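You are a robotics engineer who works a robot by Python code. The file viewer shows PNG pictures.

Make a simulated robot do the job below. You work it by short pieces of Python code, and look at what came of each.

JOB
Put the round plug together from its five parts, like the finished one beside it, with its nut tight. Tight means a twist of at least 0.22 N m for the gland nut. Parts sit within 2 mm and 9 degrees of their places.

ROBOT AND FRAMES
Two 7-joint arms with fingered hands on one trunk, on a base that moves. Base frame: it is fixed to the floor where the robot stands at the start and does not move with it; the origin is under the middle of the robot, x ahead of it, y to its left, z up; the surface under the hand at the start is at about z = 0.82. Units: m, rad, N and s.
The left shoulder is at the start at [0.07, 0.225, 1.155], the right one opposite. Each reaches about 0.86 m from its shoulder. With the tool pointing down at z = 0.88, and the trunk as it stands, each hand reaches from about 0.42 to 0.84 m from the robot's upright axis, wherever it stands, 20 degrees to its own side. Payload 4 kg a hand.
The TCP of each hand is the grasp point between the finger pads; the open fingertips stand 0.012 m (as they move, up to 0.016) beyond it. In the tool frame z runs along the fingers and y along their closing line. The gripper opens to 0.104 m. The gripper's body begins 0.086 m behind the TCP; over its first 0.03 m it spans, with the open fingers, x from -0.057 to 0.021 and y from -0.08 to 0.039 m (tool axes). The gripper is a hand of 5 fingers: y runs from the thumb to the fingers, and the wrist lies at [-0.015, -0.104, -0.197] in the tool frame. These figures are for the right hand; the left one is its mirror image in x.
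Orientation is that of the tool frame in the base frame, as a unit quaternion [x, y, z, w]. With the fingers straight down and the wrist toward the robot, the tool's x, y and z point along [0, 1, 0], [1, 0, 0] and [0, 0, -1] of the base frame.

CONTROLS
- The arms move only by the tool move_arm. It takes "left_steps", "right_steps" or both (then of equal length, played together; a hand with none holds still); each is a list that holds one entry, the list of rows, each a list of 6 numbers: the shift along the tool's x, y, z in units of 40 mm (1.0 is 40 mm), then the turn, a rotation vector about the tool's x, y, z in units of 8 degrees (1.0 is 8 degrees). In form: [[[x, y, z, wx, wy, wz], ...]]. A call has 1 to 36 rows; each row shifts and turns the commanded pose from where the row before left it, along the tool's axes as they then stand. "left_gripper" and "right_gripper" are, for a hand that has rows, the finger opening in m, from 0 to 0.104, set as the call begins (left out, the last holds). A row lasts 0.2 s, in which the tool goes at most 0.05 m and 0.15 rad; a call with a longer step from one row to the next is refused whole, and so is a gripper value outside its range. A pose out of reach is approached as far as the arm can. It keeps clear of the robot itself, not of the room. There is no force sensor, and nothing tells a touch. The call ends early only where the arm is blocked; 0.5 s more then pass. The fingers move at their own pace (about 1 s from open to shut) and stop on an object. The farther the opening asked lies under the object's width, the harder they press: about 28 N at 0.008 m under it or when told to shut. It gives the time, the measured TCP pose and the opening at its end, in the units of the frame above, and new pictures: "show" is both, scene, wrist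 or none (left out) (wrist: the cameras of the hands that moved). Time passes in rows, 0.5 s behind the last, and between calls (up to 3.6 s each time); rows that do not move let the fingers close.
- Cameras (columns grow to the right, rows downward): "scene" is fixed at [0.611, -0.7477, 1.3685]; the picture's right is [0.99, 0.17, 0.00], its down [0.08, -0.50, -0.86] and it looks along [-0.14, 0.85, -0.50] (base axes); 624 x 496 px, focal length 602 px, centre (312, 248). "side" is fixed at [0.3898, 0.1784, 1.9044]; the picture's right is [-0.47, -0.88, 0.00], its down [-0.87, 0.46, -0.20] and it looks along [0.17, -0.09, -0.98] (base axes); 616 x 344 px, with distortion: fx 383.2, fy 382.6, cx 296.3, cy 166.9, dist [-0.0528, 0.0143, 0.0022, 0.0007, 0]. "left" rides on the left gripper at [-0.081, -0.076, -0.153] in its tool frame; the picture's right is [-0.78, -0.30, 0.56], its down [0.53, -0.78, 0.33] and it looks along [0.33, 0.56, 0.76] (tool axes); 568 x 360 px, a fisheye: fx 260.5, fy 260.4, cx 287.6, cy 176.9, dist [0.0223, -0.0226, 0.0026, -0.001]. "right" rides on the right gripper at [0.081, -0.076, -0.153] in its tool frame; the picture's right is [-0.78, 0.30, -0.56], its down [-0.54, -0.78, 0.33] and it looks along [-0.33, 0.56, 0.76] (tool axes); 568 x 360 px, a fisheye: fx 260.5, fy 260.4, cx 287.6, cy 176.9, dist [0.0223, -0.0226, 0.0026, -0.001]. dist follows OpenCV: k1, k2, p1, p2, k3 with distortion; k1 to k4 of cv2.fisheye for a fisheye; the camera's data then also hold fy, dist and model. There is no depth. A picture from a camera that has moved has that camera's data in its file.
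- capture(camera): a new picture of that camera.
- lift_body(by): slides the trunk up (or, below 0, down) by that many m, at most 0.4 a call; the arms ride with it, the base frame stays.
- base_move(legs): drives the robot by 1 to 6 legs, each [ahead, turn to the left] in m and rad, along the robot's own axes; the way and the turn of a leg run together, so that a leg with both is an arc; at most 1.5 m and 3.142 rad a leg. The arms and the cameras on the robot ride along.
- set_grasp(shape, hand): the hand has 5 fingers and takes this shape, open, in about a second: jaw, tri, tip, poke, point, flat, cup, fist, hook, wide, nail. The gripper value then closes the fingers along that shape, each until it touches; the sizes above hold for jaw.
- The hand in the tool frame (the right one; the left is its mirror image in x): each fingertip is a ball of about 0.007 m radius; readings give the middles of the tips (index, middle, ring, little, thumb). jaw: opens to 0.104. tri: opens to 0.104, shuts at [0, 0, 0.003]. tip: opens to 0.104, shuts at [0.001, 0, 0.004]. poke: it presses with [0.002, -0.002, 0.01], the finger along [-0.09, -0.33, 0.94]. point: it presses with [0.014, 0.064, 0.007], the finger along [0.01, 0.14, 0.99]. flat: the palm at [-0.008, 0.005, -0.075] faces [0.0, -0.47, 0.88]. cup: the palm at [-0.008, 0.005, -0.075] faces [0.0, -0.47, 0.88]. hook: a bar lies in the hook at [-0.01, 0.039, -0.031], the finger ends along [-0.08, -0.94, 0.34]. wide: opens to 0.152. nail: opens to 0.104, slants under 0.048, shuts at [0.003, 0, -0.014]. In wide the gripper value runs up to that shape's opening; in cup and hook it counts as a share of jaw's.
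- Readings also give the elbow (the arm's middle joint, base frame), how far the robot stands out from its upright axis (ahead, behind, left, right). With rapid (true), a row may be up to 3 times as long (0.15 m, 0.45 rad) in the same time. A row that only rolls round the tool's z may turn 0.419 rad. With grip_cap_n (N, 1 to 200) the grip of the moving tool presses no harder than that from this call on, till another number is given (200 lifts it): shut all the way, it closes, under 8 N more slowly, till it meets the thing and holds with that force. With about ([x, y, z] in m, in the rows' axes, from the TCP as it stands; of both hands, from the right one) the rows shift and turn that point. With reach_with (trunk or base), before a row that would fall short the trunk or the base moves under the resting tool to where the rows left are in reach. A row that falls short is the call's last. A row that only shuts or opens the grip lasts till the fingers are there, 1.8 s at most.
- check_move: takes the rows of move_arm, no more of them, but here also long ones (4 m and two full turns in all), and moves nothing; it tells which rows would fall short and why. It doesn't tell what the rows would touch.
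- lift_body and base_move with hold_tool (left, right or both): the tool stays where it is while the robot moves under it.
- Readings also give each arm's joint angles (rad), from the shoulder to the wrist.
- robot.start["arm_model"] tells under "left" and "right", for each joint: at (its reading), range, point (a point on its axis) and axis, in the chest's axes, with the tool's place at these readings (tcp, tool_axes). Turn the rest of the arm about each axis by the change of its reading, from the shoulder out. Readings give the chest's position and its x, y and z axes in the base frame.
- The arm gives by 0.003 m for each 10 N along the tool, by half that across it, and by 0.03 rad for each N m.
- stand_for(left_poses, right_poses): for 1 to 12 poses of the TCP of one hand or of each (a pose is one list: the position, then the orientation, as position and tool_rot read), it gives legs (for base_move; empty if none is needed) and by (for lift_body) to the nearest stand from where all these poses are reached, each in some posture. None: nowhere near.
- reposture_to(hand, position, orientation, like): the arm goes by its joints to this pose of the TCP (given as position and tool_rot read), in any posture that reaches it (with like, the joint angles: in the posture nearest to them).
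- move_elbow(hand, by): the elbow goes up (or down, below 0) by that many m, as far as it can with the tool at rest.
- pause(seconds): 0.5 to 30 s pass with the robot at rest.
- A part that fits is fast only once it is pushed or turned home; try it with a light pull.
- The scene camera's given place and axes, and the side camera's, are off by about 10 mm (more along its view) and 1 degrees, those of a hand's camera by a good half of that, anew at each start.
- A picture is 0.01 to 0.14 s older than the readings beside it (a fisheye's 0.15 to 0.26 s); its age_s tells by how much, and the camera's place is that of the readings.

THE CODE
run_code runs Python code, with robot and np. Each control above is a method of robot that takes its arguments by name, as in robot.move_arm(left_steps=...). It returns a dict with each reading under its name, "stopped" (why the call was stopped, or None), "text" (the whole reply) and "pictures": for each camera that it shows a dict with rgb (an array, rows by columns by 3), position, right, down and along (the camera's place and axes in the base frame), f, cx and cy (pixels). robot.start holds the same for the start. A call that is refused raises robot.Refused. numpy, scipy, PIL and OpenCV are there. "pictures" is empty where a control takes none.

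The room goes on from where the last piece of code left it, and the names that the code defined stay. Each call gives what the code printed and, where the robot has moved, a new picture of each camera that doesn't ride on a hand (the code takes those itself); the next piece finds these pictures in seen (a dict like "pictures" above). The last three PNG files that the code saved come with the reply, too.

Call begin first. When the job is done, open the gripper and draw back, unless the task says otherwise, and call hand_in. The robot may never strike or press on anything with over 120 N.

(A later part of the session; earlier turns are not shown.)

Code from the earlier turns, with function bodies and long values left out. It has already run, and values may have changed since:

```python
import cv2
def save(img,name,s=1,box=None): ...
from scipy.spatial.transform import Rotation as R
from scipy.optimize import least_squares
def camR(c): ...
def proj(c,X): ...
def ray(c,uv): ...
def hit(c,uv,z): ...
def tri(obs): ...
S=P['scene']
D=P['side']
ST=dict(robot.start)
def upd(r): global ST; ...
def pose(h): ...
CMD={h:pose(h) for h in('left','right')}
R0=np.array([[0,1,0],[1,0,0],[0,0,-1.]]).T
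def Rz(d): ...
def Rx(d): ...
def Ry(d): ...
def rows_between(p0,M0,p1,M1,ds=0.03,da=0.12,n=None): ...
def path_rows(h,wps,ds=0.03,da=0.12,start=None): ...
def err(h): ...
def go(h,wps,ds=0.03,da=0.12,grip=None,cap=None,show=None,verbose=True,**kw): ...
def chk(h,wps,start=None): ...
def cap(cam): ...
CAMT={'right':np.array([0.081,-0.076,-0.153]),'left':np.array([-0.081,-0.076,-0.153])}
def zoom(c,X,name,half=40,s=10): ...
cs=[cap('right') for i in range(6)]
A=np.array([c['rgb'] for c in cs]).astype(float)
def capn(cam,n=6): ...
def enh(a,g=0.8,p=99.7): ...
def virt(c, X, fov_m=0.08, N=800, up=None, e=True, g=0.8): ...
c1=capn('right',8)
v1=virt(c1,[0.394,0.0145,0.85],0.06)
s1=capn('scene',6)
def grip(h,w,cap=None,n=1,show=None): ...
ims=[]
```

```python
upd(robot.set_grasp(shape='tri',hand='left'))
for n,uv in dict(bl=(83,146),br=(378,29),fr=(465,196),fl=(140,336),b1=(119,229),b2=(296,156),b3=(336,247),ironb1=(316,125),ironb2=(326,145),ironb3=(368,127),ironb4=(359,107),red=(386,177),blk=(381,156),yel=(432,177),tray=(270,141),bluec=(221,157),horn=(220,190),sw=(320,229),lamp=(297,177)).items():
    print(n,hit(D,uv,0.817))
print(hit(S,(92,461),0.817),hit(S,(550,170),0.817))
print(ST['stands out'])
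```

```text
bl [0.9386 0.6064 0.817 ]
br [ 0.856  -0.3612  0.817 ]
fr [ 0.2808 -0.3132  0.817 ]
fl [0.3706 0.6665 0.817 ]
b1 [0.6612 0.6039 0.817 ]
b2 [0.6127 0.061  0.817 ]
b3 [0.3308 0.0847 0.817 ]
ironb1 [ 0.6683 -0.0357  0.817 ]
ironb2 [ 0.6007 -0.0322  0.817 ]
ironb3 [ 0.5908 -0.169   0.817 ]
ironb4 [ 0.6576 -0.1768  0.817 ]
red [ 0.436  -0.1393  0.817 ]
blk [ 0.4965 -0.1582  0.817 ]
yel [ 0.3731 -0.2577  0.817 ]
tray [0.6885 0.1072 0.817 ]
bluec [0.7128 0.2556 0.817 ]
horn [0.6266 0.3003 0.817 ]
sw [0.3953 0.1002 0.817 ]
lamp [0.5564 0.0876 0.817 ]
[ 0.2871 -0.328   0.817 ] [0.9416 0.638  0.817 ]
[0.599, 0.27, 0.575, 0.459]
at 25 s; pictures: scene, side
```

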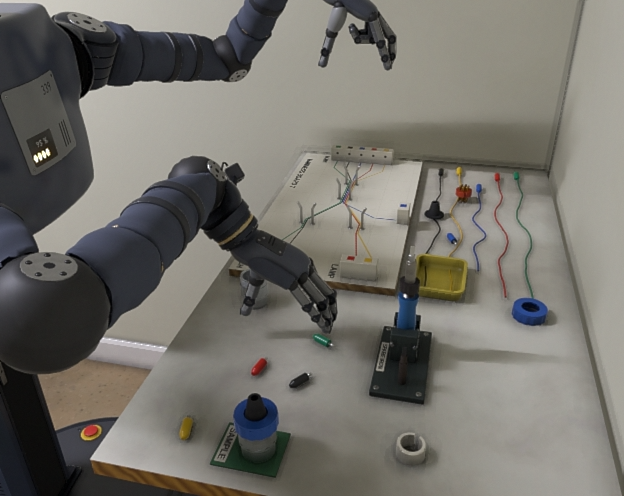

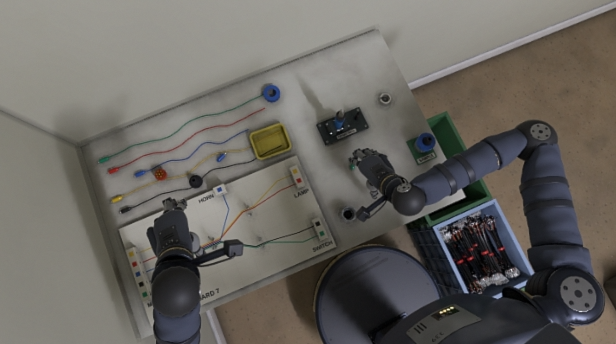

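```python
VIEWS=[]
def snap(h,n=6,tag=''):
    upd(robot.pause(seconds=0.5))
    c=capn(h,n); c['hand']=h; c['cmd']=(CMD[h][0].copy(),CMD[h][1].copy()); c['meas']=pose(h); c['q']=ST[h+'_joint angles']; c['chest']=(ST['chest position'],ST['chest axes']); c['tips']=ST[h+'_fingertips']; c['tag']=tag
    VIEWS.append(c); print('view',len(VIEWS)-1,h,'err',*err(h),'elbow',ST[h+'_elbow']); return c
grip('left',0.06)
for p,M in [([0.62,0.33,0.98],R0),([0.735,0.42,0.90],R0)]:
    go('left',[(p,M)]); c=snap('left')
save(c['rgb'],'a.png',2)
save(np.hstack([virt(c,X,0.08,600)['rgb'] for X in ([0.6778,0.3467,0.8337],[0.7395,0.4256,0.84])]),'b.png')
```

```text
left w 0.0589 tips [[-0.0089, 0.0369, 0.005], [0.0089, 0.0372, 0.0037], [0.0246, -0.0074, -0.0545], [0.0359, -0.0088, -0.0623], [0.0002, -0.0372, 0.0025]]
left at [0.62   0.3311 0.9795] err [ 0.   1.1 -0.5] [0.   0.16 0.  ] w 0.0594 t 27.8
view 0 left err [ 0.   1.3 -0.3] [0. 0. 0.] elbow [0.2658, 0.4655, 1.0346]
left at [0.7323 0.4198 0.9004] err [-2.7 -0.2  0.4] [-0.08  0.24 -0.16] w 0.0594 t 29.9
view 1 left err [-3.   0.   0.5] [-0.08 -0.08  0.  ] elbow [0.3222, 0.409, 1.0439]
at 30 s; pictures: scene, side, a.png, b.png
```

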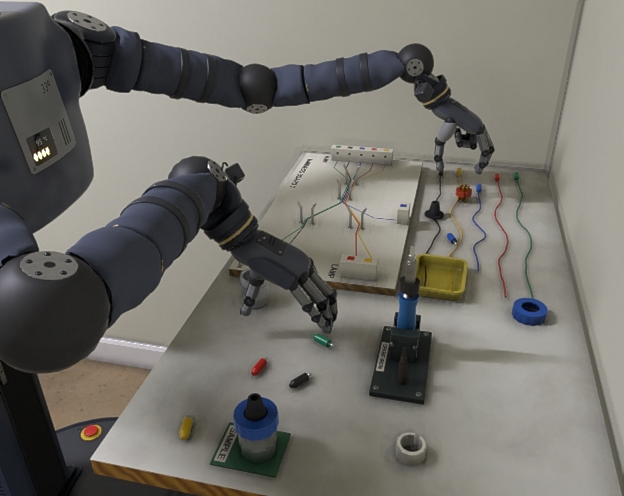

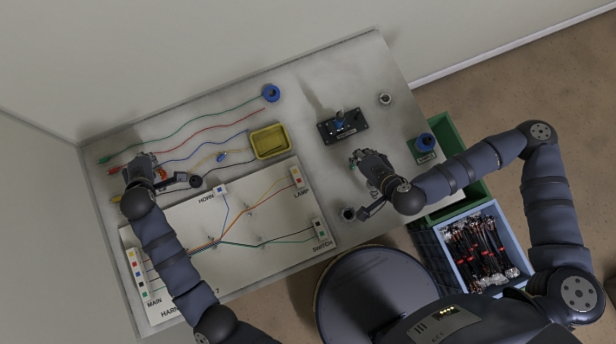

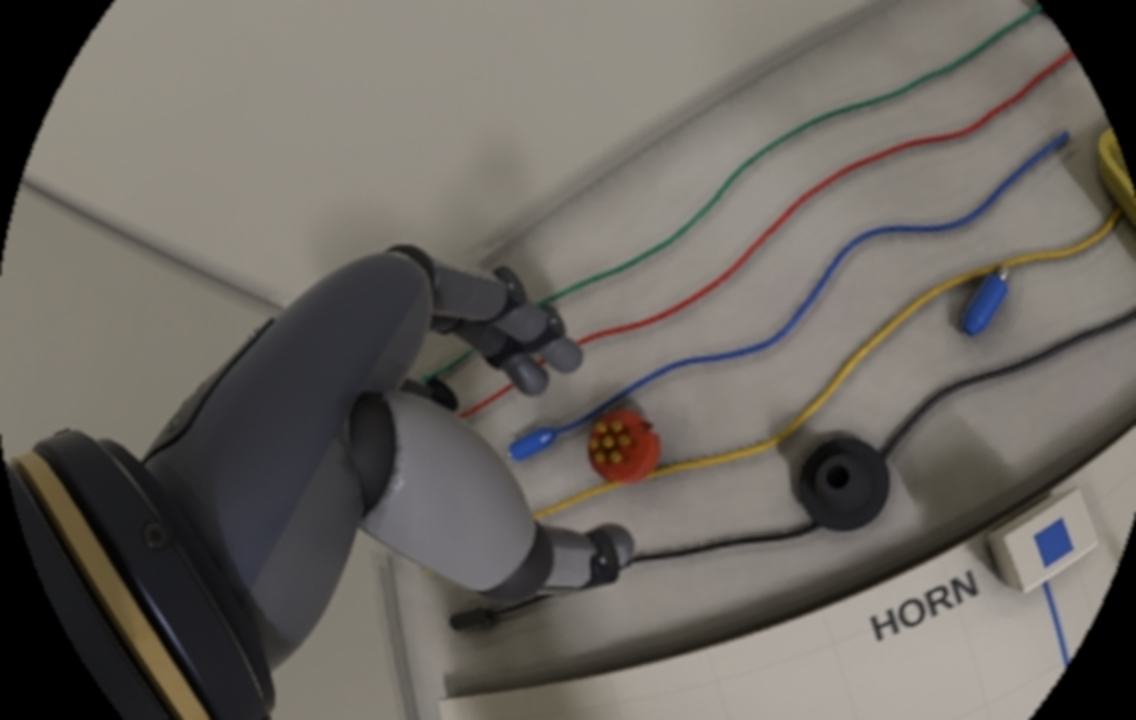

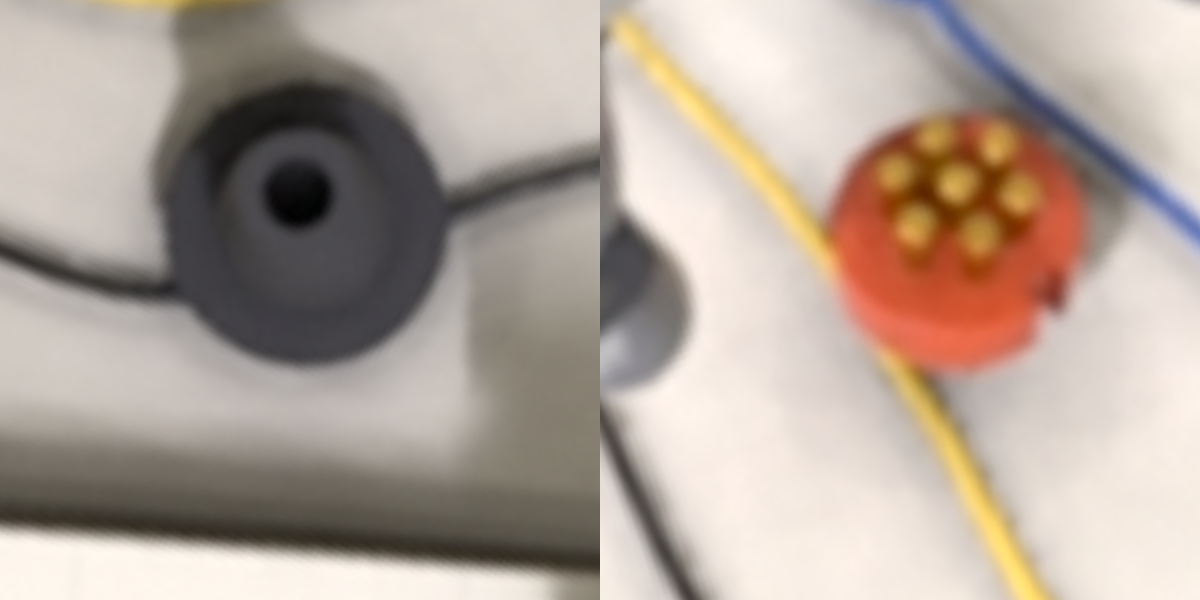

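```python
M=Ry(-22)@Rx(25)@R0
print(M@CAMT['left'])
chk('left',[([0.735,0.45,0.93],R0),([0.76,0.50,0.885],M)])
grip('left',0.03)
go('left',[([0.72,0.45,0.93],R0),([0.75,0.49,0.92],M),([0.76,0.50,0.88],M)])
c=snap('left',8)
save(c['rgb'],'a.png',2)
save(np.hstack([virt(c,X,0.07,700)['rgb'] for X in ([0.6778,0.3467,0.8337],[0.7395,0.4256,0.835])]),'b.png')
```

```text
[-0.1096 -0.1381  0.0684]
every row is in reach
left fingertips at the last pose, as now bent (base frame): [[0.796, 0.493, 0.892], [0.794, 0.51, 0.899], [0.729, 0.499, 0.938], [0.725, 0.506, 0.948], [0.725, 0.501, 0.868]]
left w 0.0287 tips [[-0.0078, 0.0205, 0.0042], [0.0093, 0.0206, 0.0044], [0.0255, -0.007, -0.055], [0.0372, -0.0076, -0.0621], [-0.0002, -0.023, 0.0032]]
left at [0.7606 0.4978 0.8794] err [ 0.6 -2.2 -0.6] [-0.   -0.18 -0.16] w 0.0301 t 34.0
view 2 left err [ 0.1 -2.1 -1.1] [-0.   -0.18 -0.16] elbow [0.2797, 0.4302, 1.0056]
at 35 s; pictures: scene, side, a.png, b.png
```

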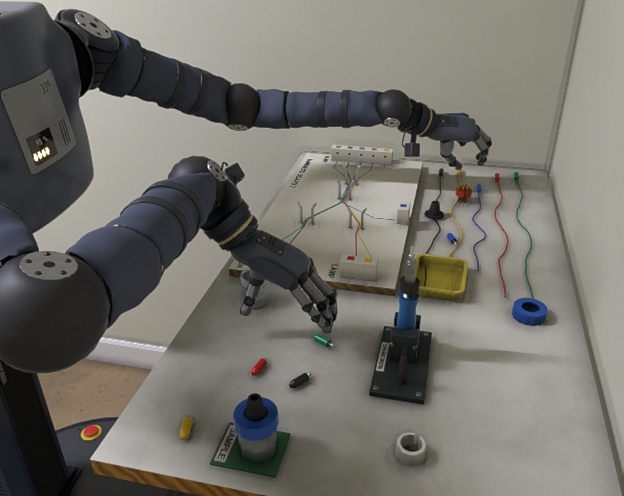

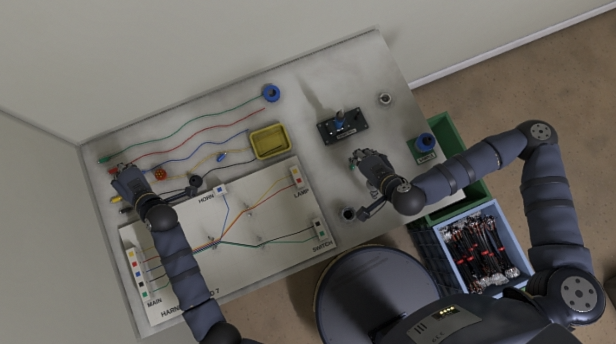

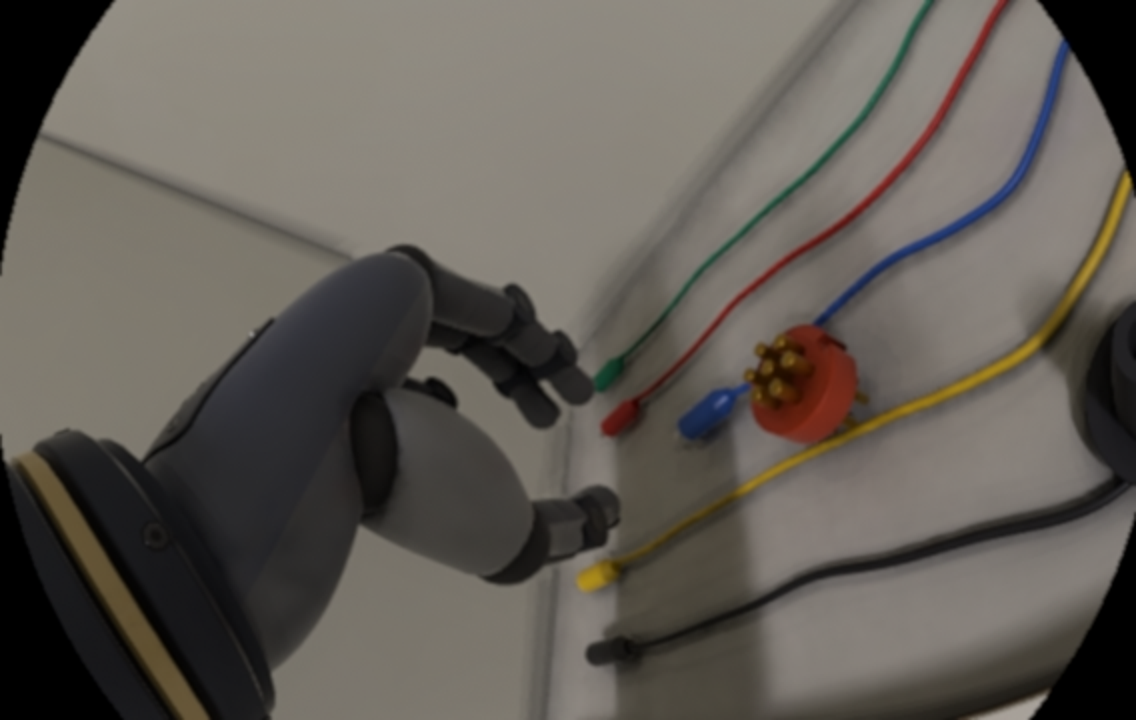

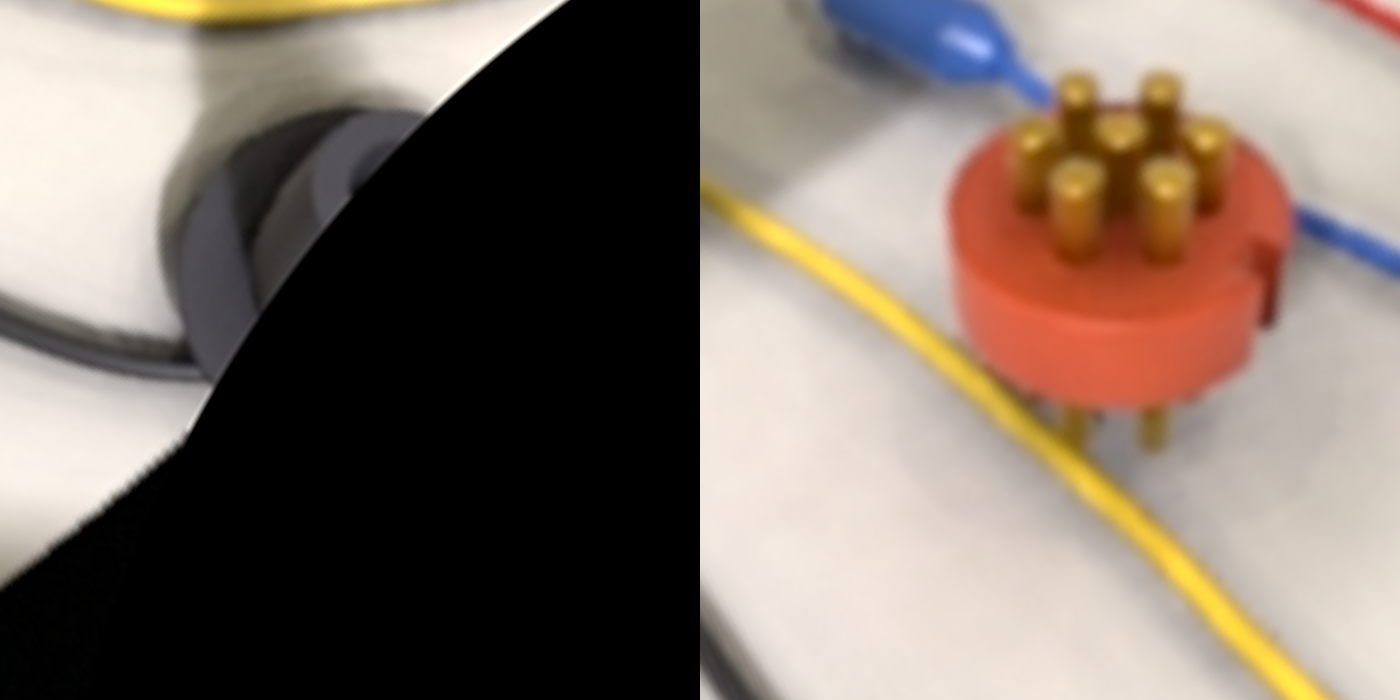

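```python
go('left',[([0.73,0.46,0.95],M),([0.62,0.34,1.0],R0)])
go('right',[([0.47,-0.07,0.97],R0),([0.47,-0.2,1.02],R0)])
L=[([0.56,0.22,0.95],R0),([0.54,0.24,0.96],Rz(-45)@R0),([0.52,0.22,0.96],Rz(-80)@R0),([0.55,0.25,0.95],Rz(-30)@Ry(-25)@Rx(20)@R0),([0.52,0.2,0.96],Rz(-20)@Rx(-20)@R0),([0.55,0.22,0.96],Rz(25)@R0)]
chk('left',L)
```

```text
left at [0.6188 0.3388 0.9993] err [-1.2 -1.2 -0.7] [0.   0.16 0.  ] w 0.0301 t 37.0
right at [ 0.4669 -0.1994  1.0177] err [-3.1  0.6 -2.3] [0.08 0.08 0.16] w 0.1038 t 39.3
every row is in reach
left fingertips at the last pose, as now bent (base frame): [[0.573, 0.222, 0.956], [0.565, 0.237, 0.956], [0.532, 0.24, 1.015], [0.526, 0.25, 1.021], [0.529, 0.21, 0.957]]
at 39 s; pictures: scene, side
```

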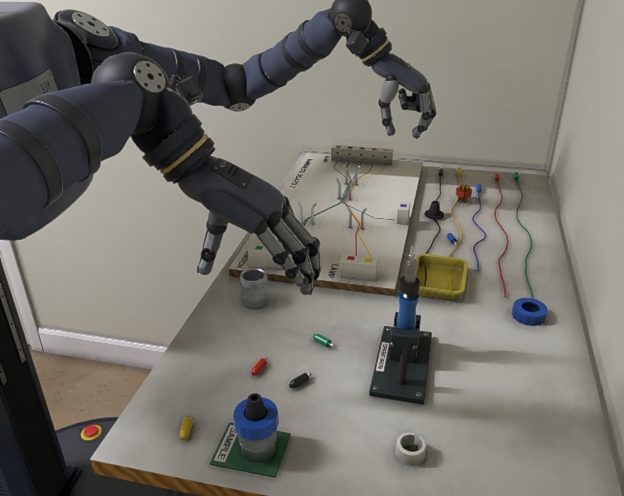

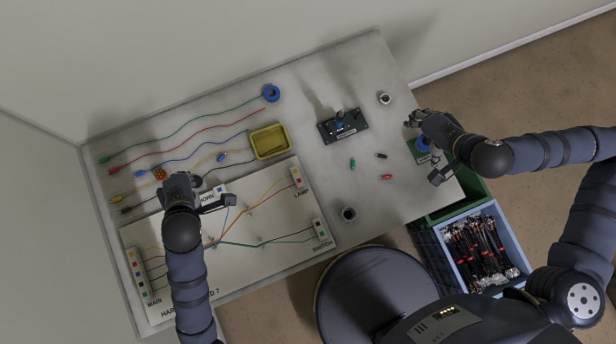

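```python
ims=[]
for p,M in L:
    r=go('left',[(p,M)],verbose=False)
    if r['stopped']: break
    c=snap('left',4); ims.append(c['rgb']); print(ST['stands out'],ST['left_joint angles'])
go('left',[([0.55,0.28,1.02],R0)])
save(np.vstack([np.hstack(ims[i:i+2]) for i in (0,2,4)]),'a.png',1.3)
```

```text
view 3 left err [ 0.3 -0.9  2.1] [0.   0.16 0.  ] elbow [0.2719, 0.4333, 0.994]
[0.62, 0.27, 0.513, 0.567] [0.836, 0.716, -0.625, 1.974, 0.691, -1.66, 0.728]
view 4 left err [0.4 0.5 1.7] [-0.06 -0.15 -0.18] elbow [0.241, 0.4696, 1.0132]
[0.6, 0.27, 0.551, 0.567] [0.801, 0.867, -0.506, 1.848, 1.283, -1.429, -0.147]
view 5 left err [-1.9  0.6 -0.4] [-0.09 -0.24  0.44] elbow [0.267, 0.4511, 1.0183]
[0.584, 0.27, 0.531, 0.567] [0.883, 0.785, -0.543, 1.688, 1.576, -1.606, -0.73]
view 6 left err [-1.2 -0.2 -1.1] [-0.17  0.09 -0.14] elbow [0.1496, 0.4671, 0.9483]
[0.588, 0.27, 0.55, 0.567] [0.284, 0.848, -0.272, 2.232, 0.49, -1.038, 0.192]
view 7 left err [-0.4 -1.  -0.4] [ 0.13  0.33 -0.07] elbow [0.2283, 0.4397, 0.9641]
[0.584, 0.27, 0.52, 0.567] [0.616, 0.73, -0.291, 1.962, 1.147, -1.506, 0.403]
view 8 left err [ 0.5  1.2 -1.8] [ 0.07 -0.32 -0.19] elbow [0.2925, 0.3944, 0.98]
[0.604, 0.27, 0.473, 0.567] [0.852, 0.578, -0.639, 2.0, 0.429, -1.977, 1.07]
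left at [0.5494 0.2787 1.0191] err [-0.6 -1.3 -0.9] [ 0.24 -0.08 -0.08] w 0.0301 t 54.9
at 55 s; pictures: scene, side, a.png
```

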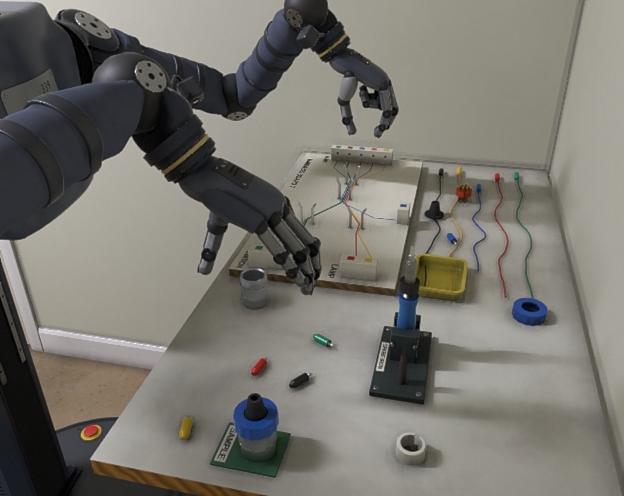

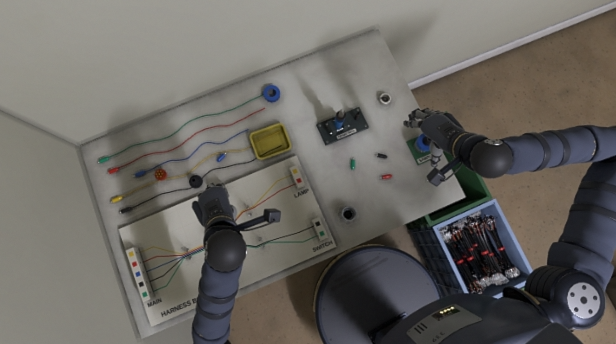

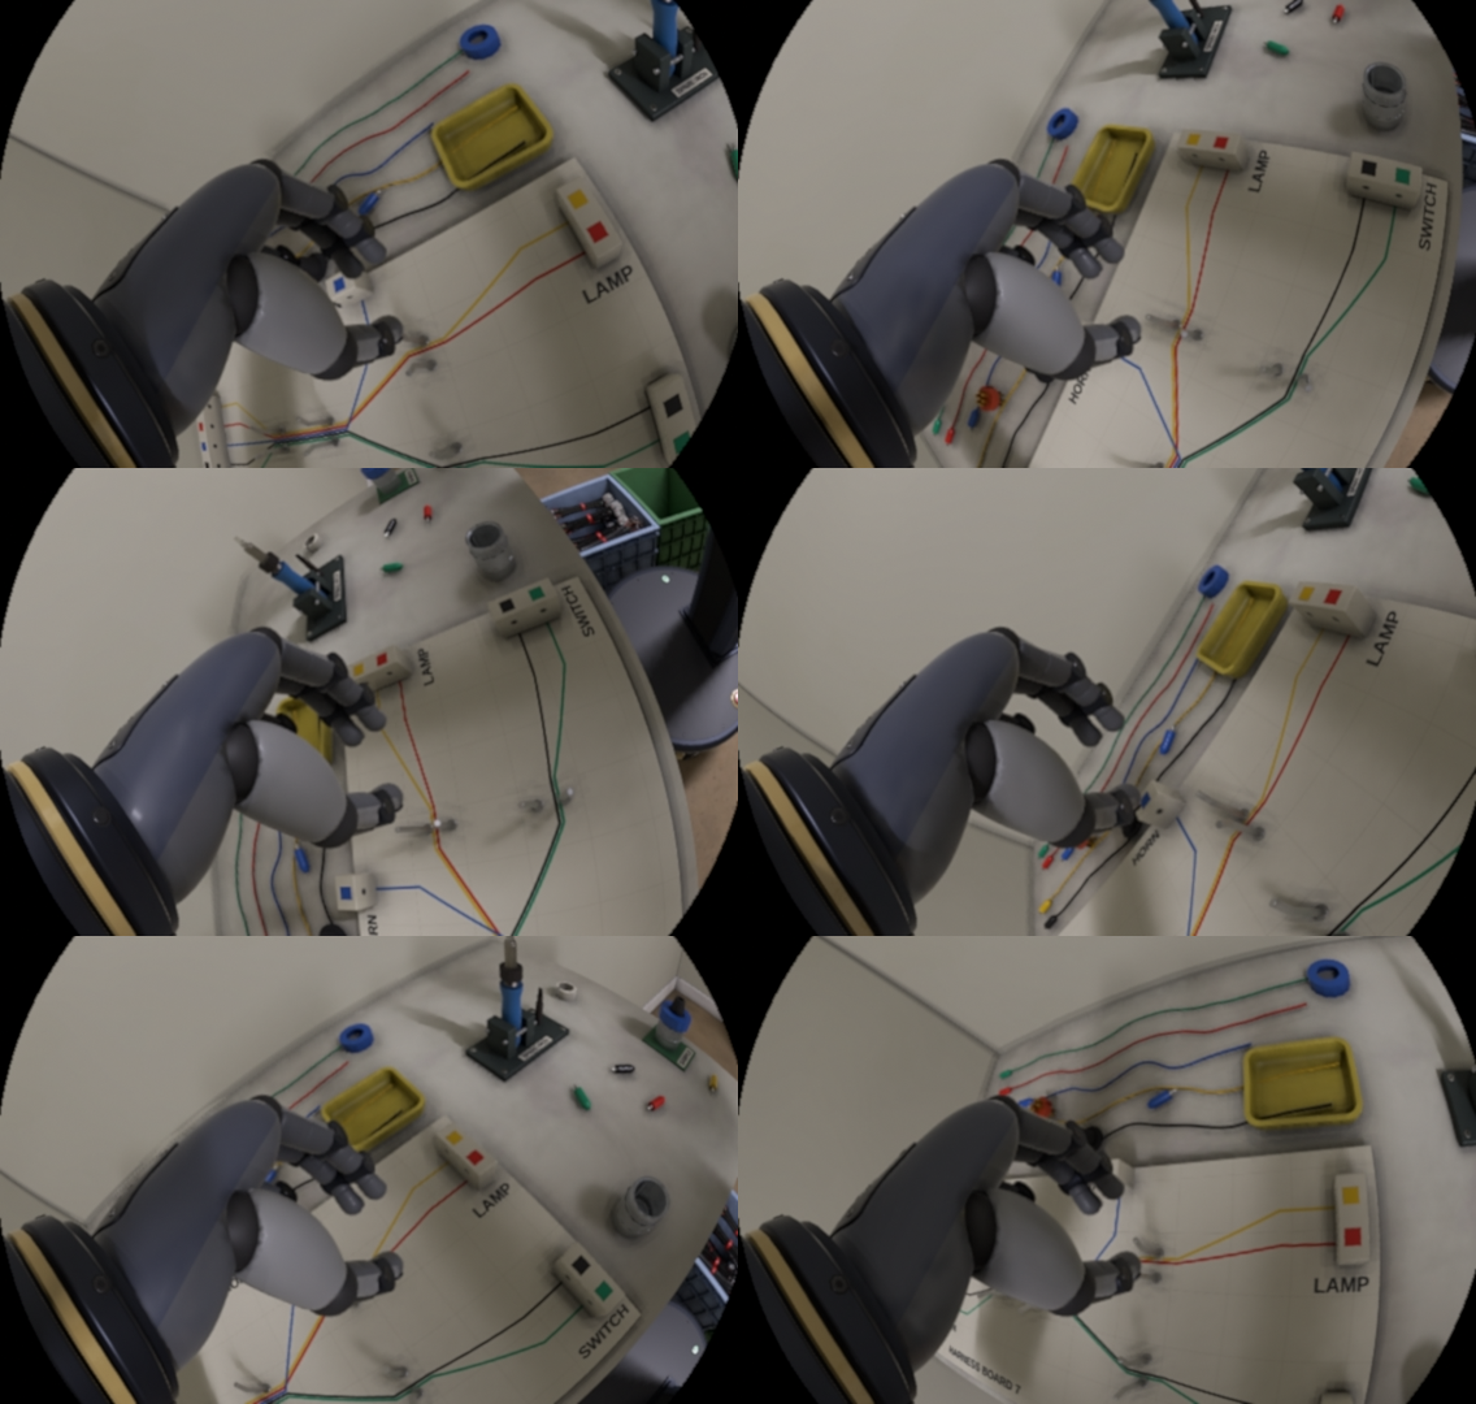

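```python
go('left',[([0.56,0.35,1.05],R0)])
upd(robot.set_grasp(shape='tri',hand='right')); grip('right',0.03)
Lr=[([0.48,-0.06,0.93],R0),([0.47,0.0,0.93],Rz(45)@R0),([0.46,0.02,0.94],Rz(80)@R0),([0.49,0.02,0.93],Rz(35)@Ry(-20)@Rx(-20)@R0),([0.47,0.02,0.94],Rz(20)@Rx(20)@R0),([0.50,-0.03,0.94],Rz(-15)@R0)]
rr=chk('right',Lr)
if rr['text'].startswith('every'):
    ims=[]
    for p,M in Lr:
        r=go('right',[(p,M)],verbose=False)
        if r['stopped']: break
        c=snap('right',4); ims.append(c['rgb']); print(ST['stands out'],ST['right_joint angles'])
    save(np.vstack([np.hstack(ims[i:i+2]) for i in (0,2,4)]),'a.png',1.3)
```

```text
left at [0.5595 0.3534 1.051 ] err [-0.5  3.4  1. ] [ 0.24 -0.08  0.  ] w 0.0301 t 56.0
right w 0.0292 tips [[0.0093, 0.022, 0.0035], [-0.008, 0.0214, 0.0033], [-0.0253, -0.0068, -0.0562], [-0.0362, -0.0078, -0.0624], [-0.0001, -0.0234, 0.0024]]
right hand would fall short: row 3 (row 3: joint 7 at its end (1 is at the shoulder); short by 0.005 m and 0.14 rad; another posture of the arm reaches the last pose; with reach_with the robot looks for a place from which the rows are in reach)
right fingertips at the last pose, as now bent (base frame): [[0.524, -0.027, 0.936], [0.519, -0.043, 0.936], [0.487, -0.052, 0.996], [0.483, -0.063, 1.002], [0.478, -0.024, 0.937]]
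at 59 s; pictures: scene, side
```

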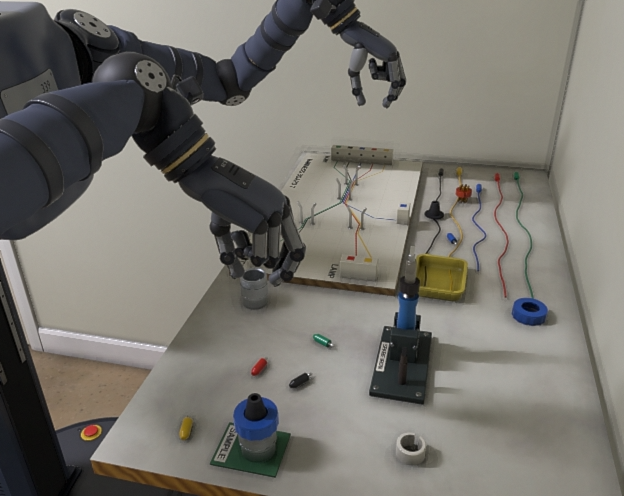

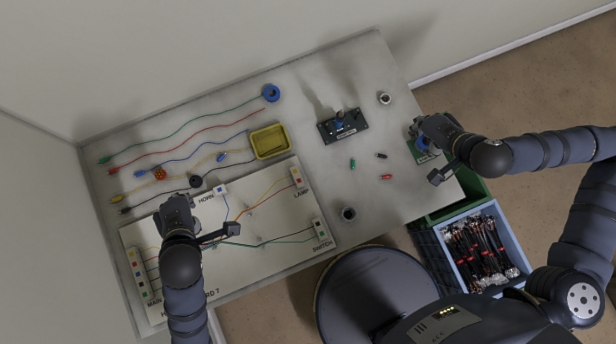

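```python
go('right',[([0.52,-0.25,1.15],R0)]); print(ST['right_joint angles'])
q=list(ST['right_joint angles']); like=[1.1,0.9,-0.5,1.85,1.1,-1.8,0.55]
r=upd(robot.reposture_to(hand='right',position=[0.52,-0.25,1.15],orientation=list(R.from_matrix(R0).as_quat()),like=like))
print(r['text'])
CMD['right']=(np.array([0.52,-0.25,1.15]),R0.copy()); print(err('right'))
```

```text
right at [ 0.5171 -0.2501  1.1521] err [-2.9 -0.1  2.1] [0.08 0.08 0.16] w 0.0297 t 60.1
[1.843, 1.005, -1.265, 1.929, -1.758, 1.627, -2.253]
t: 65.4
left_position: [0.5596, 0.3529, 1.0508]
left_tool_rot: [0.707, 0.707, 0.002, -0.001]
left_gripper_width: 0.0301
left_shape: tri
left_fingertips: [[-0.0078, 0.0217, 0.0035], [0.0091, 0.0213, 0.0038], [0.0255, -0.007, -0.055], [0.0372, -0.0076, -0.0608], [-0.0002, -0.023, 0.0032]]
left_joint angles: [0.935, 0.895, -0.342, 1.836, 0.944, -1.745, 0.422]
left_elbow: [0.2507, 0.4789, 1.0426]
right_position: [0.5203, -0.2498, 1.1506]
right_tool_rot: [0.705, 0.709, 0.001, -0.001]
right_gripper_width: 0.0298
right_shape: tri
right_fingertips: [[0.0093, 0.022, 0.0035], [-0.0089, 0.0228, 0.0036], [-0.025, -0.0064, -0.0557], [-0.0362, -0.0078, -0.0624], [-0.0001, -0.0234, 0.0024]]
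right_joint angles: [1.649, 0.955, -1.014, 1.923, 1.3, -1.745, 0.853]
right_elbow: [0.2761, -0.4825, 1.1794]
trunk travel left (down, up): [-0.65, 0.29]
robot x, y, heading: [0.0007, 0.0012, 0.002]
stands out: [0.619, 0.27, 0.558, 0.562]
chest position: [0.0001, -0.0006, 1.1501]
chest axes: [[1.0, 0.0, -0.0002], [0.0, 1.0, 0.0], [0.0002, 0.0, 1.0]]
(array([0.3, 0.2, 0.6]), array([0.16, 0.  , 0.32]))
at 65 s; pictures: scene, side
```

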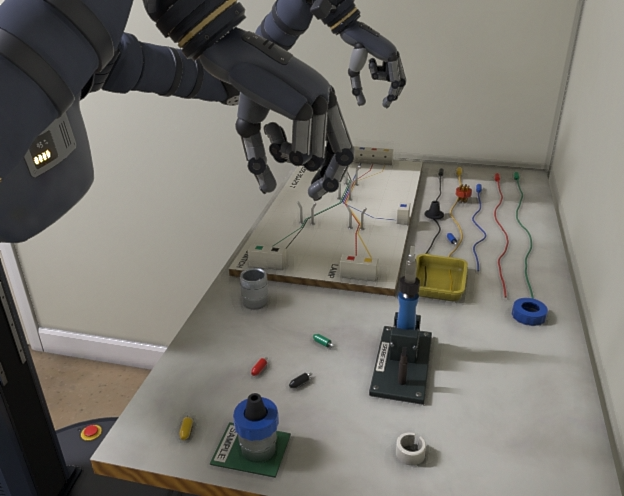

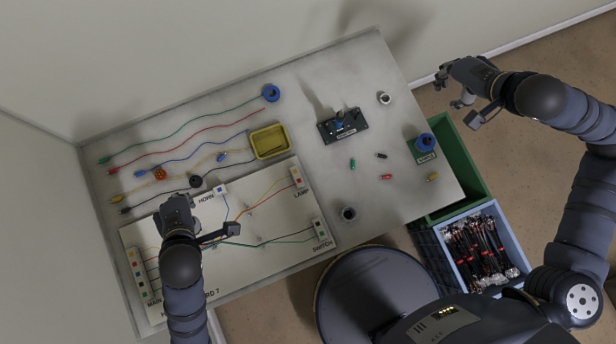

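```python
go('right',[([0.48,-0.1,1.08],R0)])
rr=chk('right',Lr)
if rr['text'].startswith('every'):
    ims=[]
    for p,M in Lr:
        r=go('right',[(p,M)],verbose=False)
        if r['stopped']: break
        c=snap('right',4); ims.append(c['rgb']); print(ST['stands out'],ST['right_joint angles'])
    save(np.vstack([np.hstack(ims[i:i+2]) for i in (0,2,4)]),'a.png',1.3)
```

```text
right at [ 0.4814 -0.1024  1.0798] err [ 1.4 -2.4 -0.2] [-0.16 -0.16 -0.16] w 0.0298 t 67.2
every row is in reach
right fingertips at the last pose, as now bent (base frame): [[0.523, -0.027, 0.936], [0.519, -0.044, 0.936], [0.487, -0.052, 0.995], [0.483, -0.063, 1.002], [0.478, -0.024, 0.937]]
view 9 right err [-0.8 -0.9 -1.1] [-0.16 -0.16 -0.16] elbow [0.355, -0.3846, 1.1037]
[0.619, 0.27, 0.558, 0.448] [1.381, 0.562, -1.473, 2.149, 0.782, -1.641, 1.522]
view 10 right err [-0.9 -0.2 -0.1] [0.   0.   0.08] elbow [0.3518, -0.3892, 1.1083]
[0.619, 0.27, 0.559, 0.454] [1.393, 0.583, -1.478, 2.054, 1.011, -1.141, 0.754]
view 11 right err [ 1.3  1.4 -0.7] [-0.11  0.01 -0.1 ] elbow [0.3578, -0.376, 1.1101]
[0.619, 0.27, 0.558, 0.443] [1.403, 0.541, -1.436, 1.873, 1.501, -1.016, -0.091]
view 12 right err [-0.2 -1.2  0.7] [ 0.17 -0.01 -0.02] elbow [0.3664, -0.3397, 1.0579]
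[0.619, 0.27, 0.558, 0.396] [1.251, 0.412, -1.56, 2.189, 0.223, -1.522, 1.084]
view 13 right err [ 0.9  0.  -0.9] [-0.04 -0.17  0.14] elbow [0.336, -0.3828, 1.0416]
[0.619, 0.27, 0.558, 0.457] [1.136, 0.562, -1.208, 2.084, 0.873, -1.262, 1.194]
view 14 right err [-0.4 -0.2  0.9] [-0.16  0.02  0.05] elbow [0.3782, -0.3241, 1.0854]
[0.619, 0.27, 0.558, 0.387] [1.335, 0.363, -1.381, 1.977, 0.754, -1.878, 1.676]
at 81 s; pictures: scene, side, a.png
```

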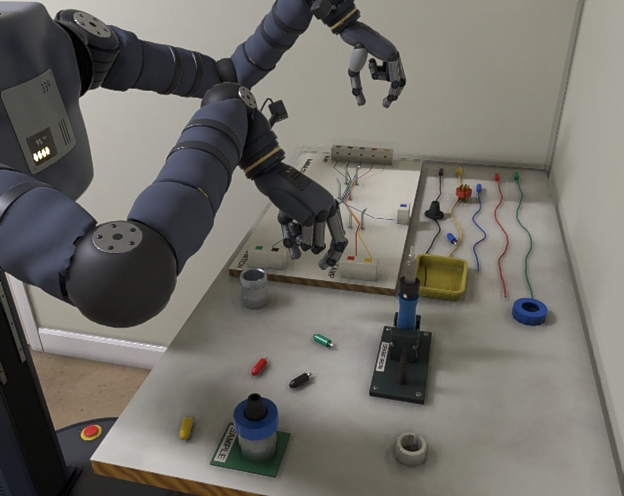

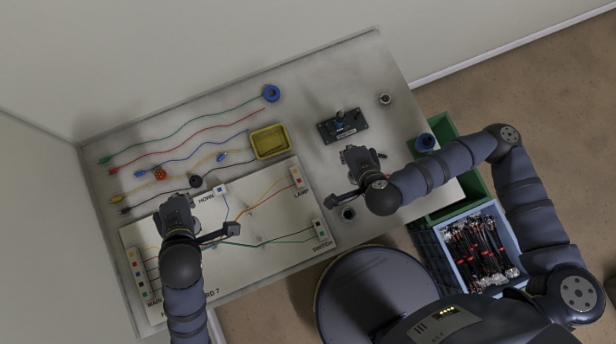

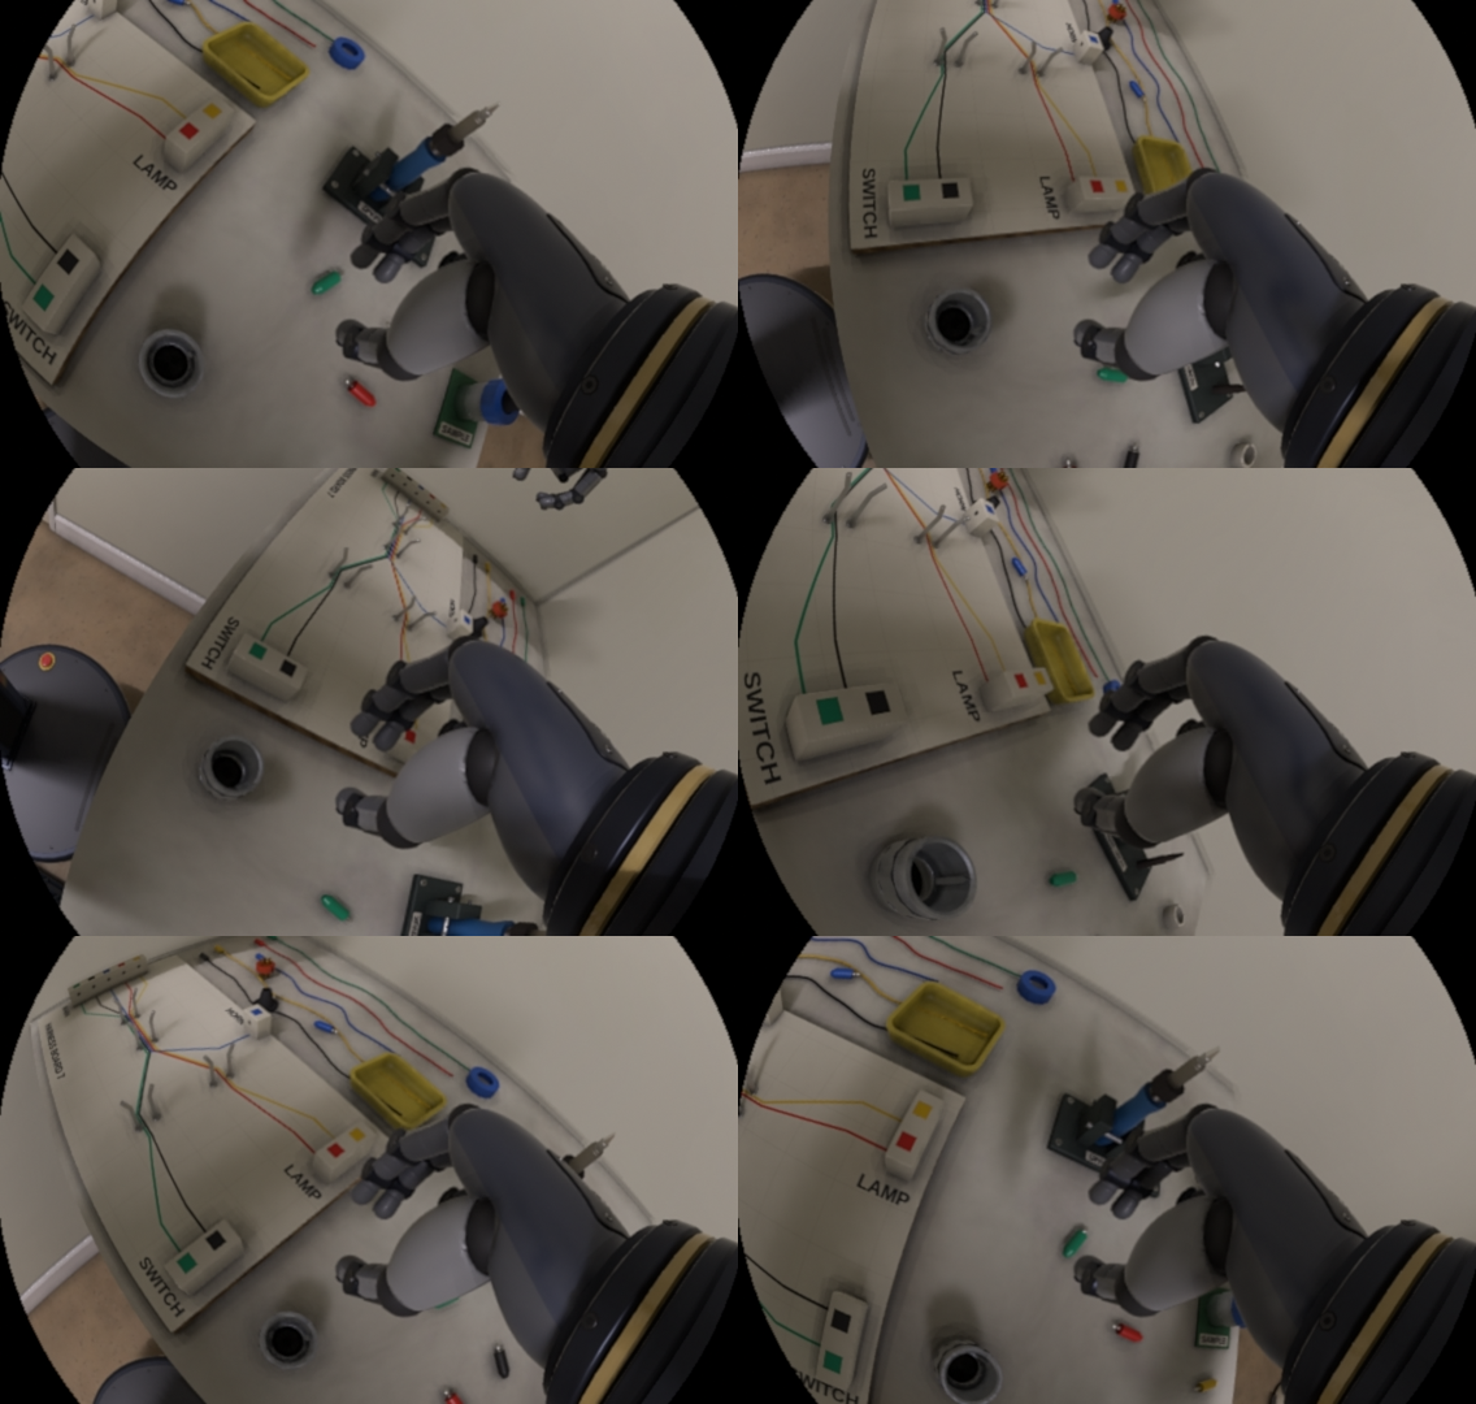

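```python
man={3:dict(y=(577,198),r=(598,232),k=(673,404),b=(339,285)),4:dict(y=(1194,139),r=(1221,143),k=(1369,168),g=(1403,176)),
5:dict(r=(382,659),k=(506,604),g=(536,594),b=(346,892)),6:dict(y=(1306,593),r=(1333,597),b=(1147,801)),7:dict(y=(454,1137),r=(475,1157),k=(580,1266),g=(604,1290)),8:dict(y=(1351,1195),r=(1353,1237)),
9:dict(y=(212,110),r=(189,131),k=(67,261),g=(43,297)),10:dict(y=(1122,186),r=(1097,186),k=(950,190),g=(911,192),b=(1094,40)),11:dict(k=(289,667),g=(258,651),b=(467,620)),
12:dict(y=(1039,678),r=(1021,681),k=(878,702),g=(830,711),b=(989,511)),13:dict(y=(358,1135),r=(336,1151),k=(216,1239),g=(187,1263),b=(259,1014)),14:dict(y=(922,1110),r=(906,1141),k=(841,1320),g=(833,1362))}
def centroid(img,uv,rad=9):
    img=np.asarray(img,float); u,v=int(round(uv[0])),int(round(uv[1]))
    p=img[v-rad:v+rad+1,u-rad:u+rad+1]; c0=p[rad-1:rad+2,rad-1:rad+2].reshape(-1,3).mean(0)
    d=np.linalg.norm(p-c0,axis=2); 
    from scipy import ndimage as ni
    bg=np.percentile(d,75); m=d<bg*0.5; lab,_=ni.label(m); m=lab==lab[rad,rad]
    m2=ni.binary_dilation(m,iterations=1); w=np.clip(1.2-1.4*d/bg,0,1)*m2
    yy,xx=np.mgrid[-rad:rad+1,-rad:rad+1]
    return np.array([u+(w*xx).sum()/w.sum(),v+(w*yy).sum()/w.sum()])
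OBS=[]
for i,dd in man.items():
    for k,(a,b) in dd.items():
        uv=np.array([(a/1.3)%568,(b/1.3)%360])-0.5
        rad=13 if (i==12 and k in 'kg') else (9 if k!='b' else 6)
        c=centroid(VIEWS[i]['rgb'],uv,rad); OBS.append((i,k,c))
        if np.linalg.norm(c-uv)>1.2: print(i,k,c-uv)
OBS.append((1,'b',centroid(VIEWS[1]['rgb'],(526,271),14)))
keys='yrkgb'
X0={k:tri([(VIEWS[i],uv) for i,kk,uv in OBS if kk==k])[0] for k in keys}; print(X0)
def corr(c,t,rv,dp=None,dr=None):
    c=dict(c); Rc=camR(c); pos=np.array(c['position'])+Rc.T@t; Rn=R.from_rotvec(rv).as_matrix()@Rc
    if dp is not None:
        pos=pos+dp; Rn=Rn@R.from_rotvec(dr).as_matrix().T
    c['position']=pos; c['right'],c['down'],c['along']=Rn; return c
ids=sorted(set(o[0] for o in OBS))
def res(x,full=False):
    cal={'left':x[:6],'right':x[6:12]}; X=dict(zip(keys,x[12:27].reshape(5,3))); per=dict(zip(ids,x[27:].reshape(-1,6)))
    out=[]
    for i,k,uv in OBS:
        c=VIEWS[i]; q=cal[c['hand']]; out+=list((proj(corr(c,q[:3],q[3:],per[i][:3],per[i][3:]),X[k])[0]-uv)/0.3)
    n=len(out)
    for i in ids: out+=list(per[i][:3]/0.0007)+list(per[i][3:]/0.002)
    for q in cal.values(): out+=list(q[:3]/0.006)+list(q[3:]/0.012)
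    return (np.array(out),n) if full else np.array(out)
x0=np.concatenate([np.zeros(12),np.concatenate([X0[k] for k in keys]),np.zeros(6*len(ids))])
sol=least_squares(res,x0,x_scale=0.001); x=sol.x
cov=np.linalg.inv(sol.jac.T@sol.jac); sd=np.sqrt(np.diag(cov))
o,n=res(x,True); print('rms px',np.sqrt(np.mean(o[:n]**2))*0.3, 'cost',sol.cost*2,len(o)-len(x))
print('left',x[:6],sd[:6]);print('right',x[6:12],sd[6:12]);print(x[12:27].reshape(5,3),sd[12:27]);print(x[27:].reshape(-1,6)*1000)
save(virt(VIEWS[12],[0.397,0.0145,0.845],0.08,900)['rgb'],'a.png')
```

```text
3 y [0.8558 1.1844]
3 k [0.3271 1.3195]
5 k [1.0471 1.3788]
6 b [-2.012  -0.2175]
12 y [1.2223 0.2037]
{'y': array([0.5711, 0.0872, 0.8679]), 'r': array([0.5431, 0.0893, 0.8688]), 'k': array([0.4156, 0.0991, 0.8697]), 'g': array([0.388 , 0.1017, 0.8702]), 'b': array([0.6252, 0.2937, 0.8611])}
rms px 0.14071769428330191 cost 54.75809270009552 81
left [-0.0008  0.003   0.0057 -0.0014 -0.0084 -0.0006] [0.0011 0.0013 0.001  0.0035 0.0038 0.0036]
right [ 0.0075  0.0001 -0.0021 -0.0132  0.0014 -0.0063] [0.001  0.001  0.001  0.0029 0.003  0.0026]
[[0.5734 0.0884 0.8698]
 [0.5456 0.0907 0.8699]
 [0.4189 0.1011 0.8703]
 [0.3911 0.1034 0.8703]
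 [0.6259 0.2942 0.8671]] [0.0006 0.0005 0.0011 0.0005 0.0005 0.0011 0.0005 0.0005 0.0011 0.0006 0.0006 0.0011 0.0008 0.0006 0.0012]
[[-0.353   0.1439  0.0216  0.2048  0.5292 -0.1788]
 [ 0.5897  0.5784 -0.4137  1.367  -0.7863 -1.109 ]
 [ 0.187   0.4639 -0.3765  1.3445 -0.1489  0.4377]
 [ 0.2227 -0.6123  0.6364 -1.8638 -1.0611 -0.1413]
 [-0.4121 -0.5943 -0.801  -2.1996  2.2939 -0.2872]
 [-0.4476  0.3601  0.3286  0.4654  0.832  -0.0728]
 [ 0.4063 -0.2342  0.1123 -0.4793 -0.8375 -0.0451]
 [-0.4521 -0.1304 -0.4572 -0.5279  1.0463  0.7521]
 [ 0.4606 -0.0379  0.0353 -2.411  -0.521  -0.3587]
 [-0.3356 -0.034   0.0185 -0.1094  0.6379 -0.368 ]
 [ 0.5253  0.0297  0.6038  2.0802 -2.1419 -1.3577]
 [-0.3253  0.0336  1.      3.0283 -1.0349  2.1068]
 [-0.0659  0.0334 -0.7081 -0.1112  0.5781 -0.254 ]]
at 81 s; pictures: a.png
```

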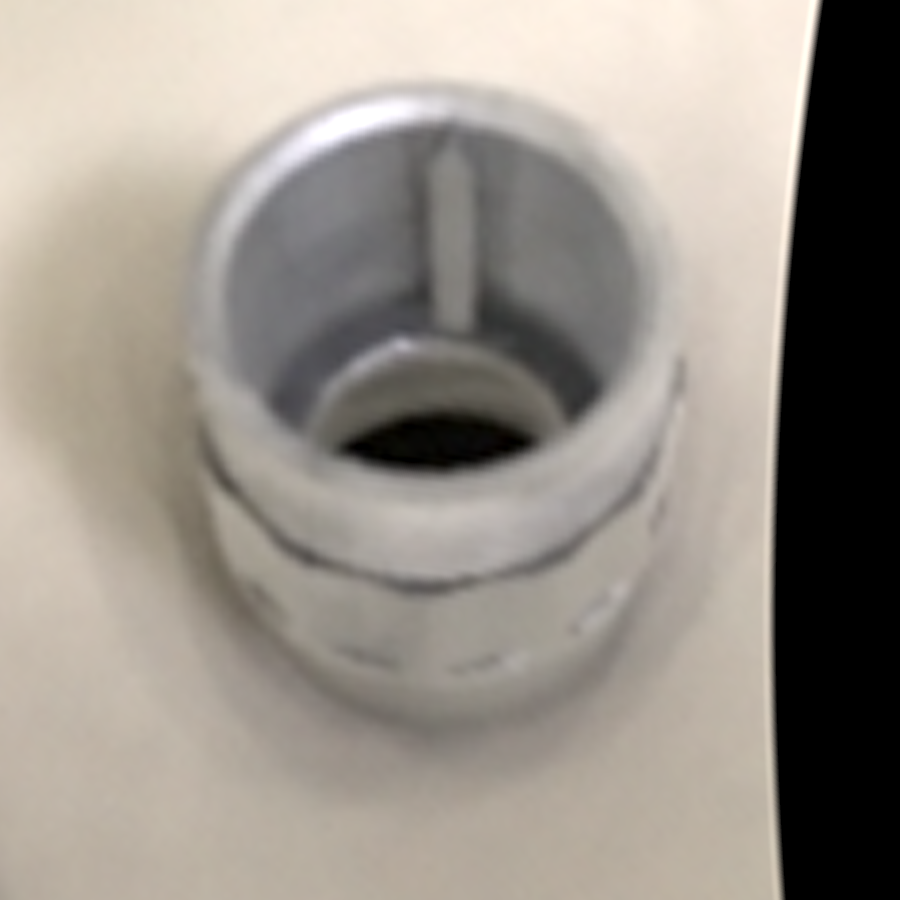

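```python
CAL={'left':x[:6].copy(),'right':x[6:12].copy()}; SQ=dict(zip(keys,x[12:27].reshape(5,3))); PER=dict(zip(ids,x[27:].reshape(-1,6)))
def fix(c,i=None):
    q=CAL[c['hand']]
    if i in PER: return corr(c,q[:3],q[3:],PER[i][:3],PER[i][3:])
    return corr(c,q[:3],q[3:])
def V(i): return fix(VIEWS[i],i if i>=0 else len(VIEWS)+i)
def circ(C,r,ax=(0,0,1),n=72):
    ax=np.array(ax,float); ax/=np.linalg.norm(ax); a=np.cross(ax,[0,1,0]) if abs(ax[1])<0.9 else np.cross(ax,[1,0,0]); a/=np.linalg.norm(a); b=np.cross(ax,a)
    t=np.linspace(0,2*np.pi,n,endpoint=False); return np.array(C,float)+r*(np.outer(np.cos(t),a)+np.outer(np.sin(t),b))
COLS=[(255,0,0),(0,255,0),(0,120,255),(255,0,255),(0,255,255),(255,200,0)]
def draw(v,sets,rad=1):
    im=np.ascontiguousarray(np.clip(v['rgb'],0,255).astype(np.uint8))
    for j,Pn in enumerate(sets):
        for u,w in proj(v,Pn): cv2.circle(im,(int(round(u*16)),int(round(w*16))),int(rad*16),COLS[j%6],-1,cv2.LINE_AA,4)
    return im
def grid(ims,n): 
    ims=list(ims)
    while len(ims)%n: ims.append(np.zeros_like(ims[0]))
    return np.vstack([np.hstack(ims[i:i+n]) for i in range(0,len(ims),n)])
C=np.array([0.398,0.0145,0.868])
vs=[virt(V(i),[0.398,0.0145,0.855],0.07,500) for i in (9,10,11,12,4,7)]
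save(grid([draw(v,[circ(C,0.0165),circ(C,0.0205)]) for v in vs],3),'a.png')
```

```text
at 81 s; pictures: a.png
```

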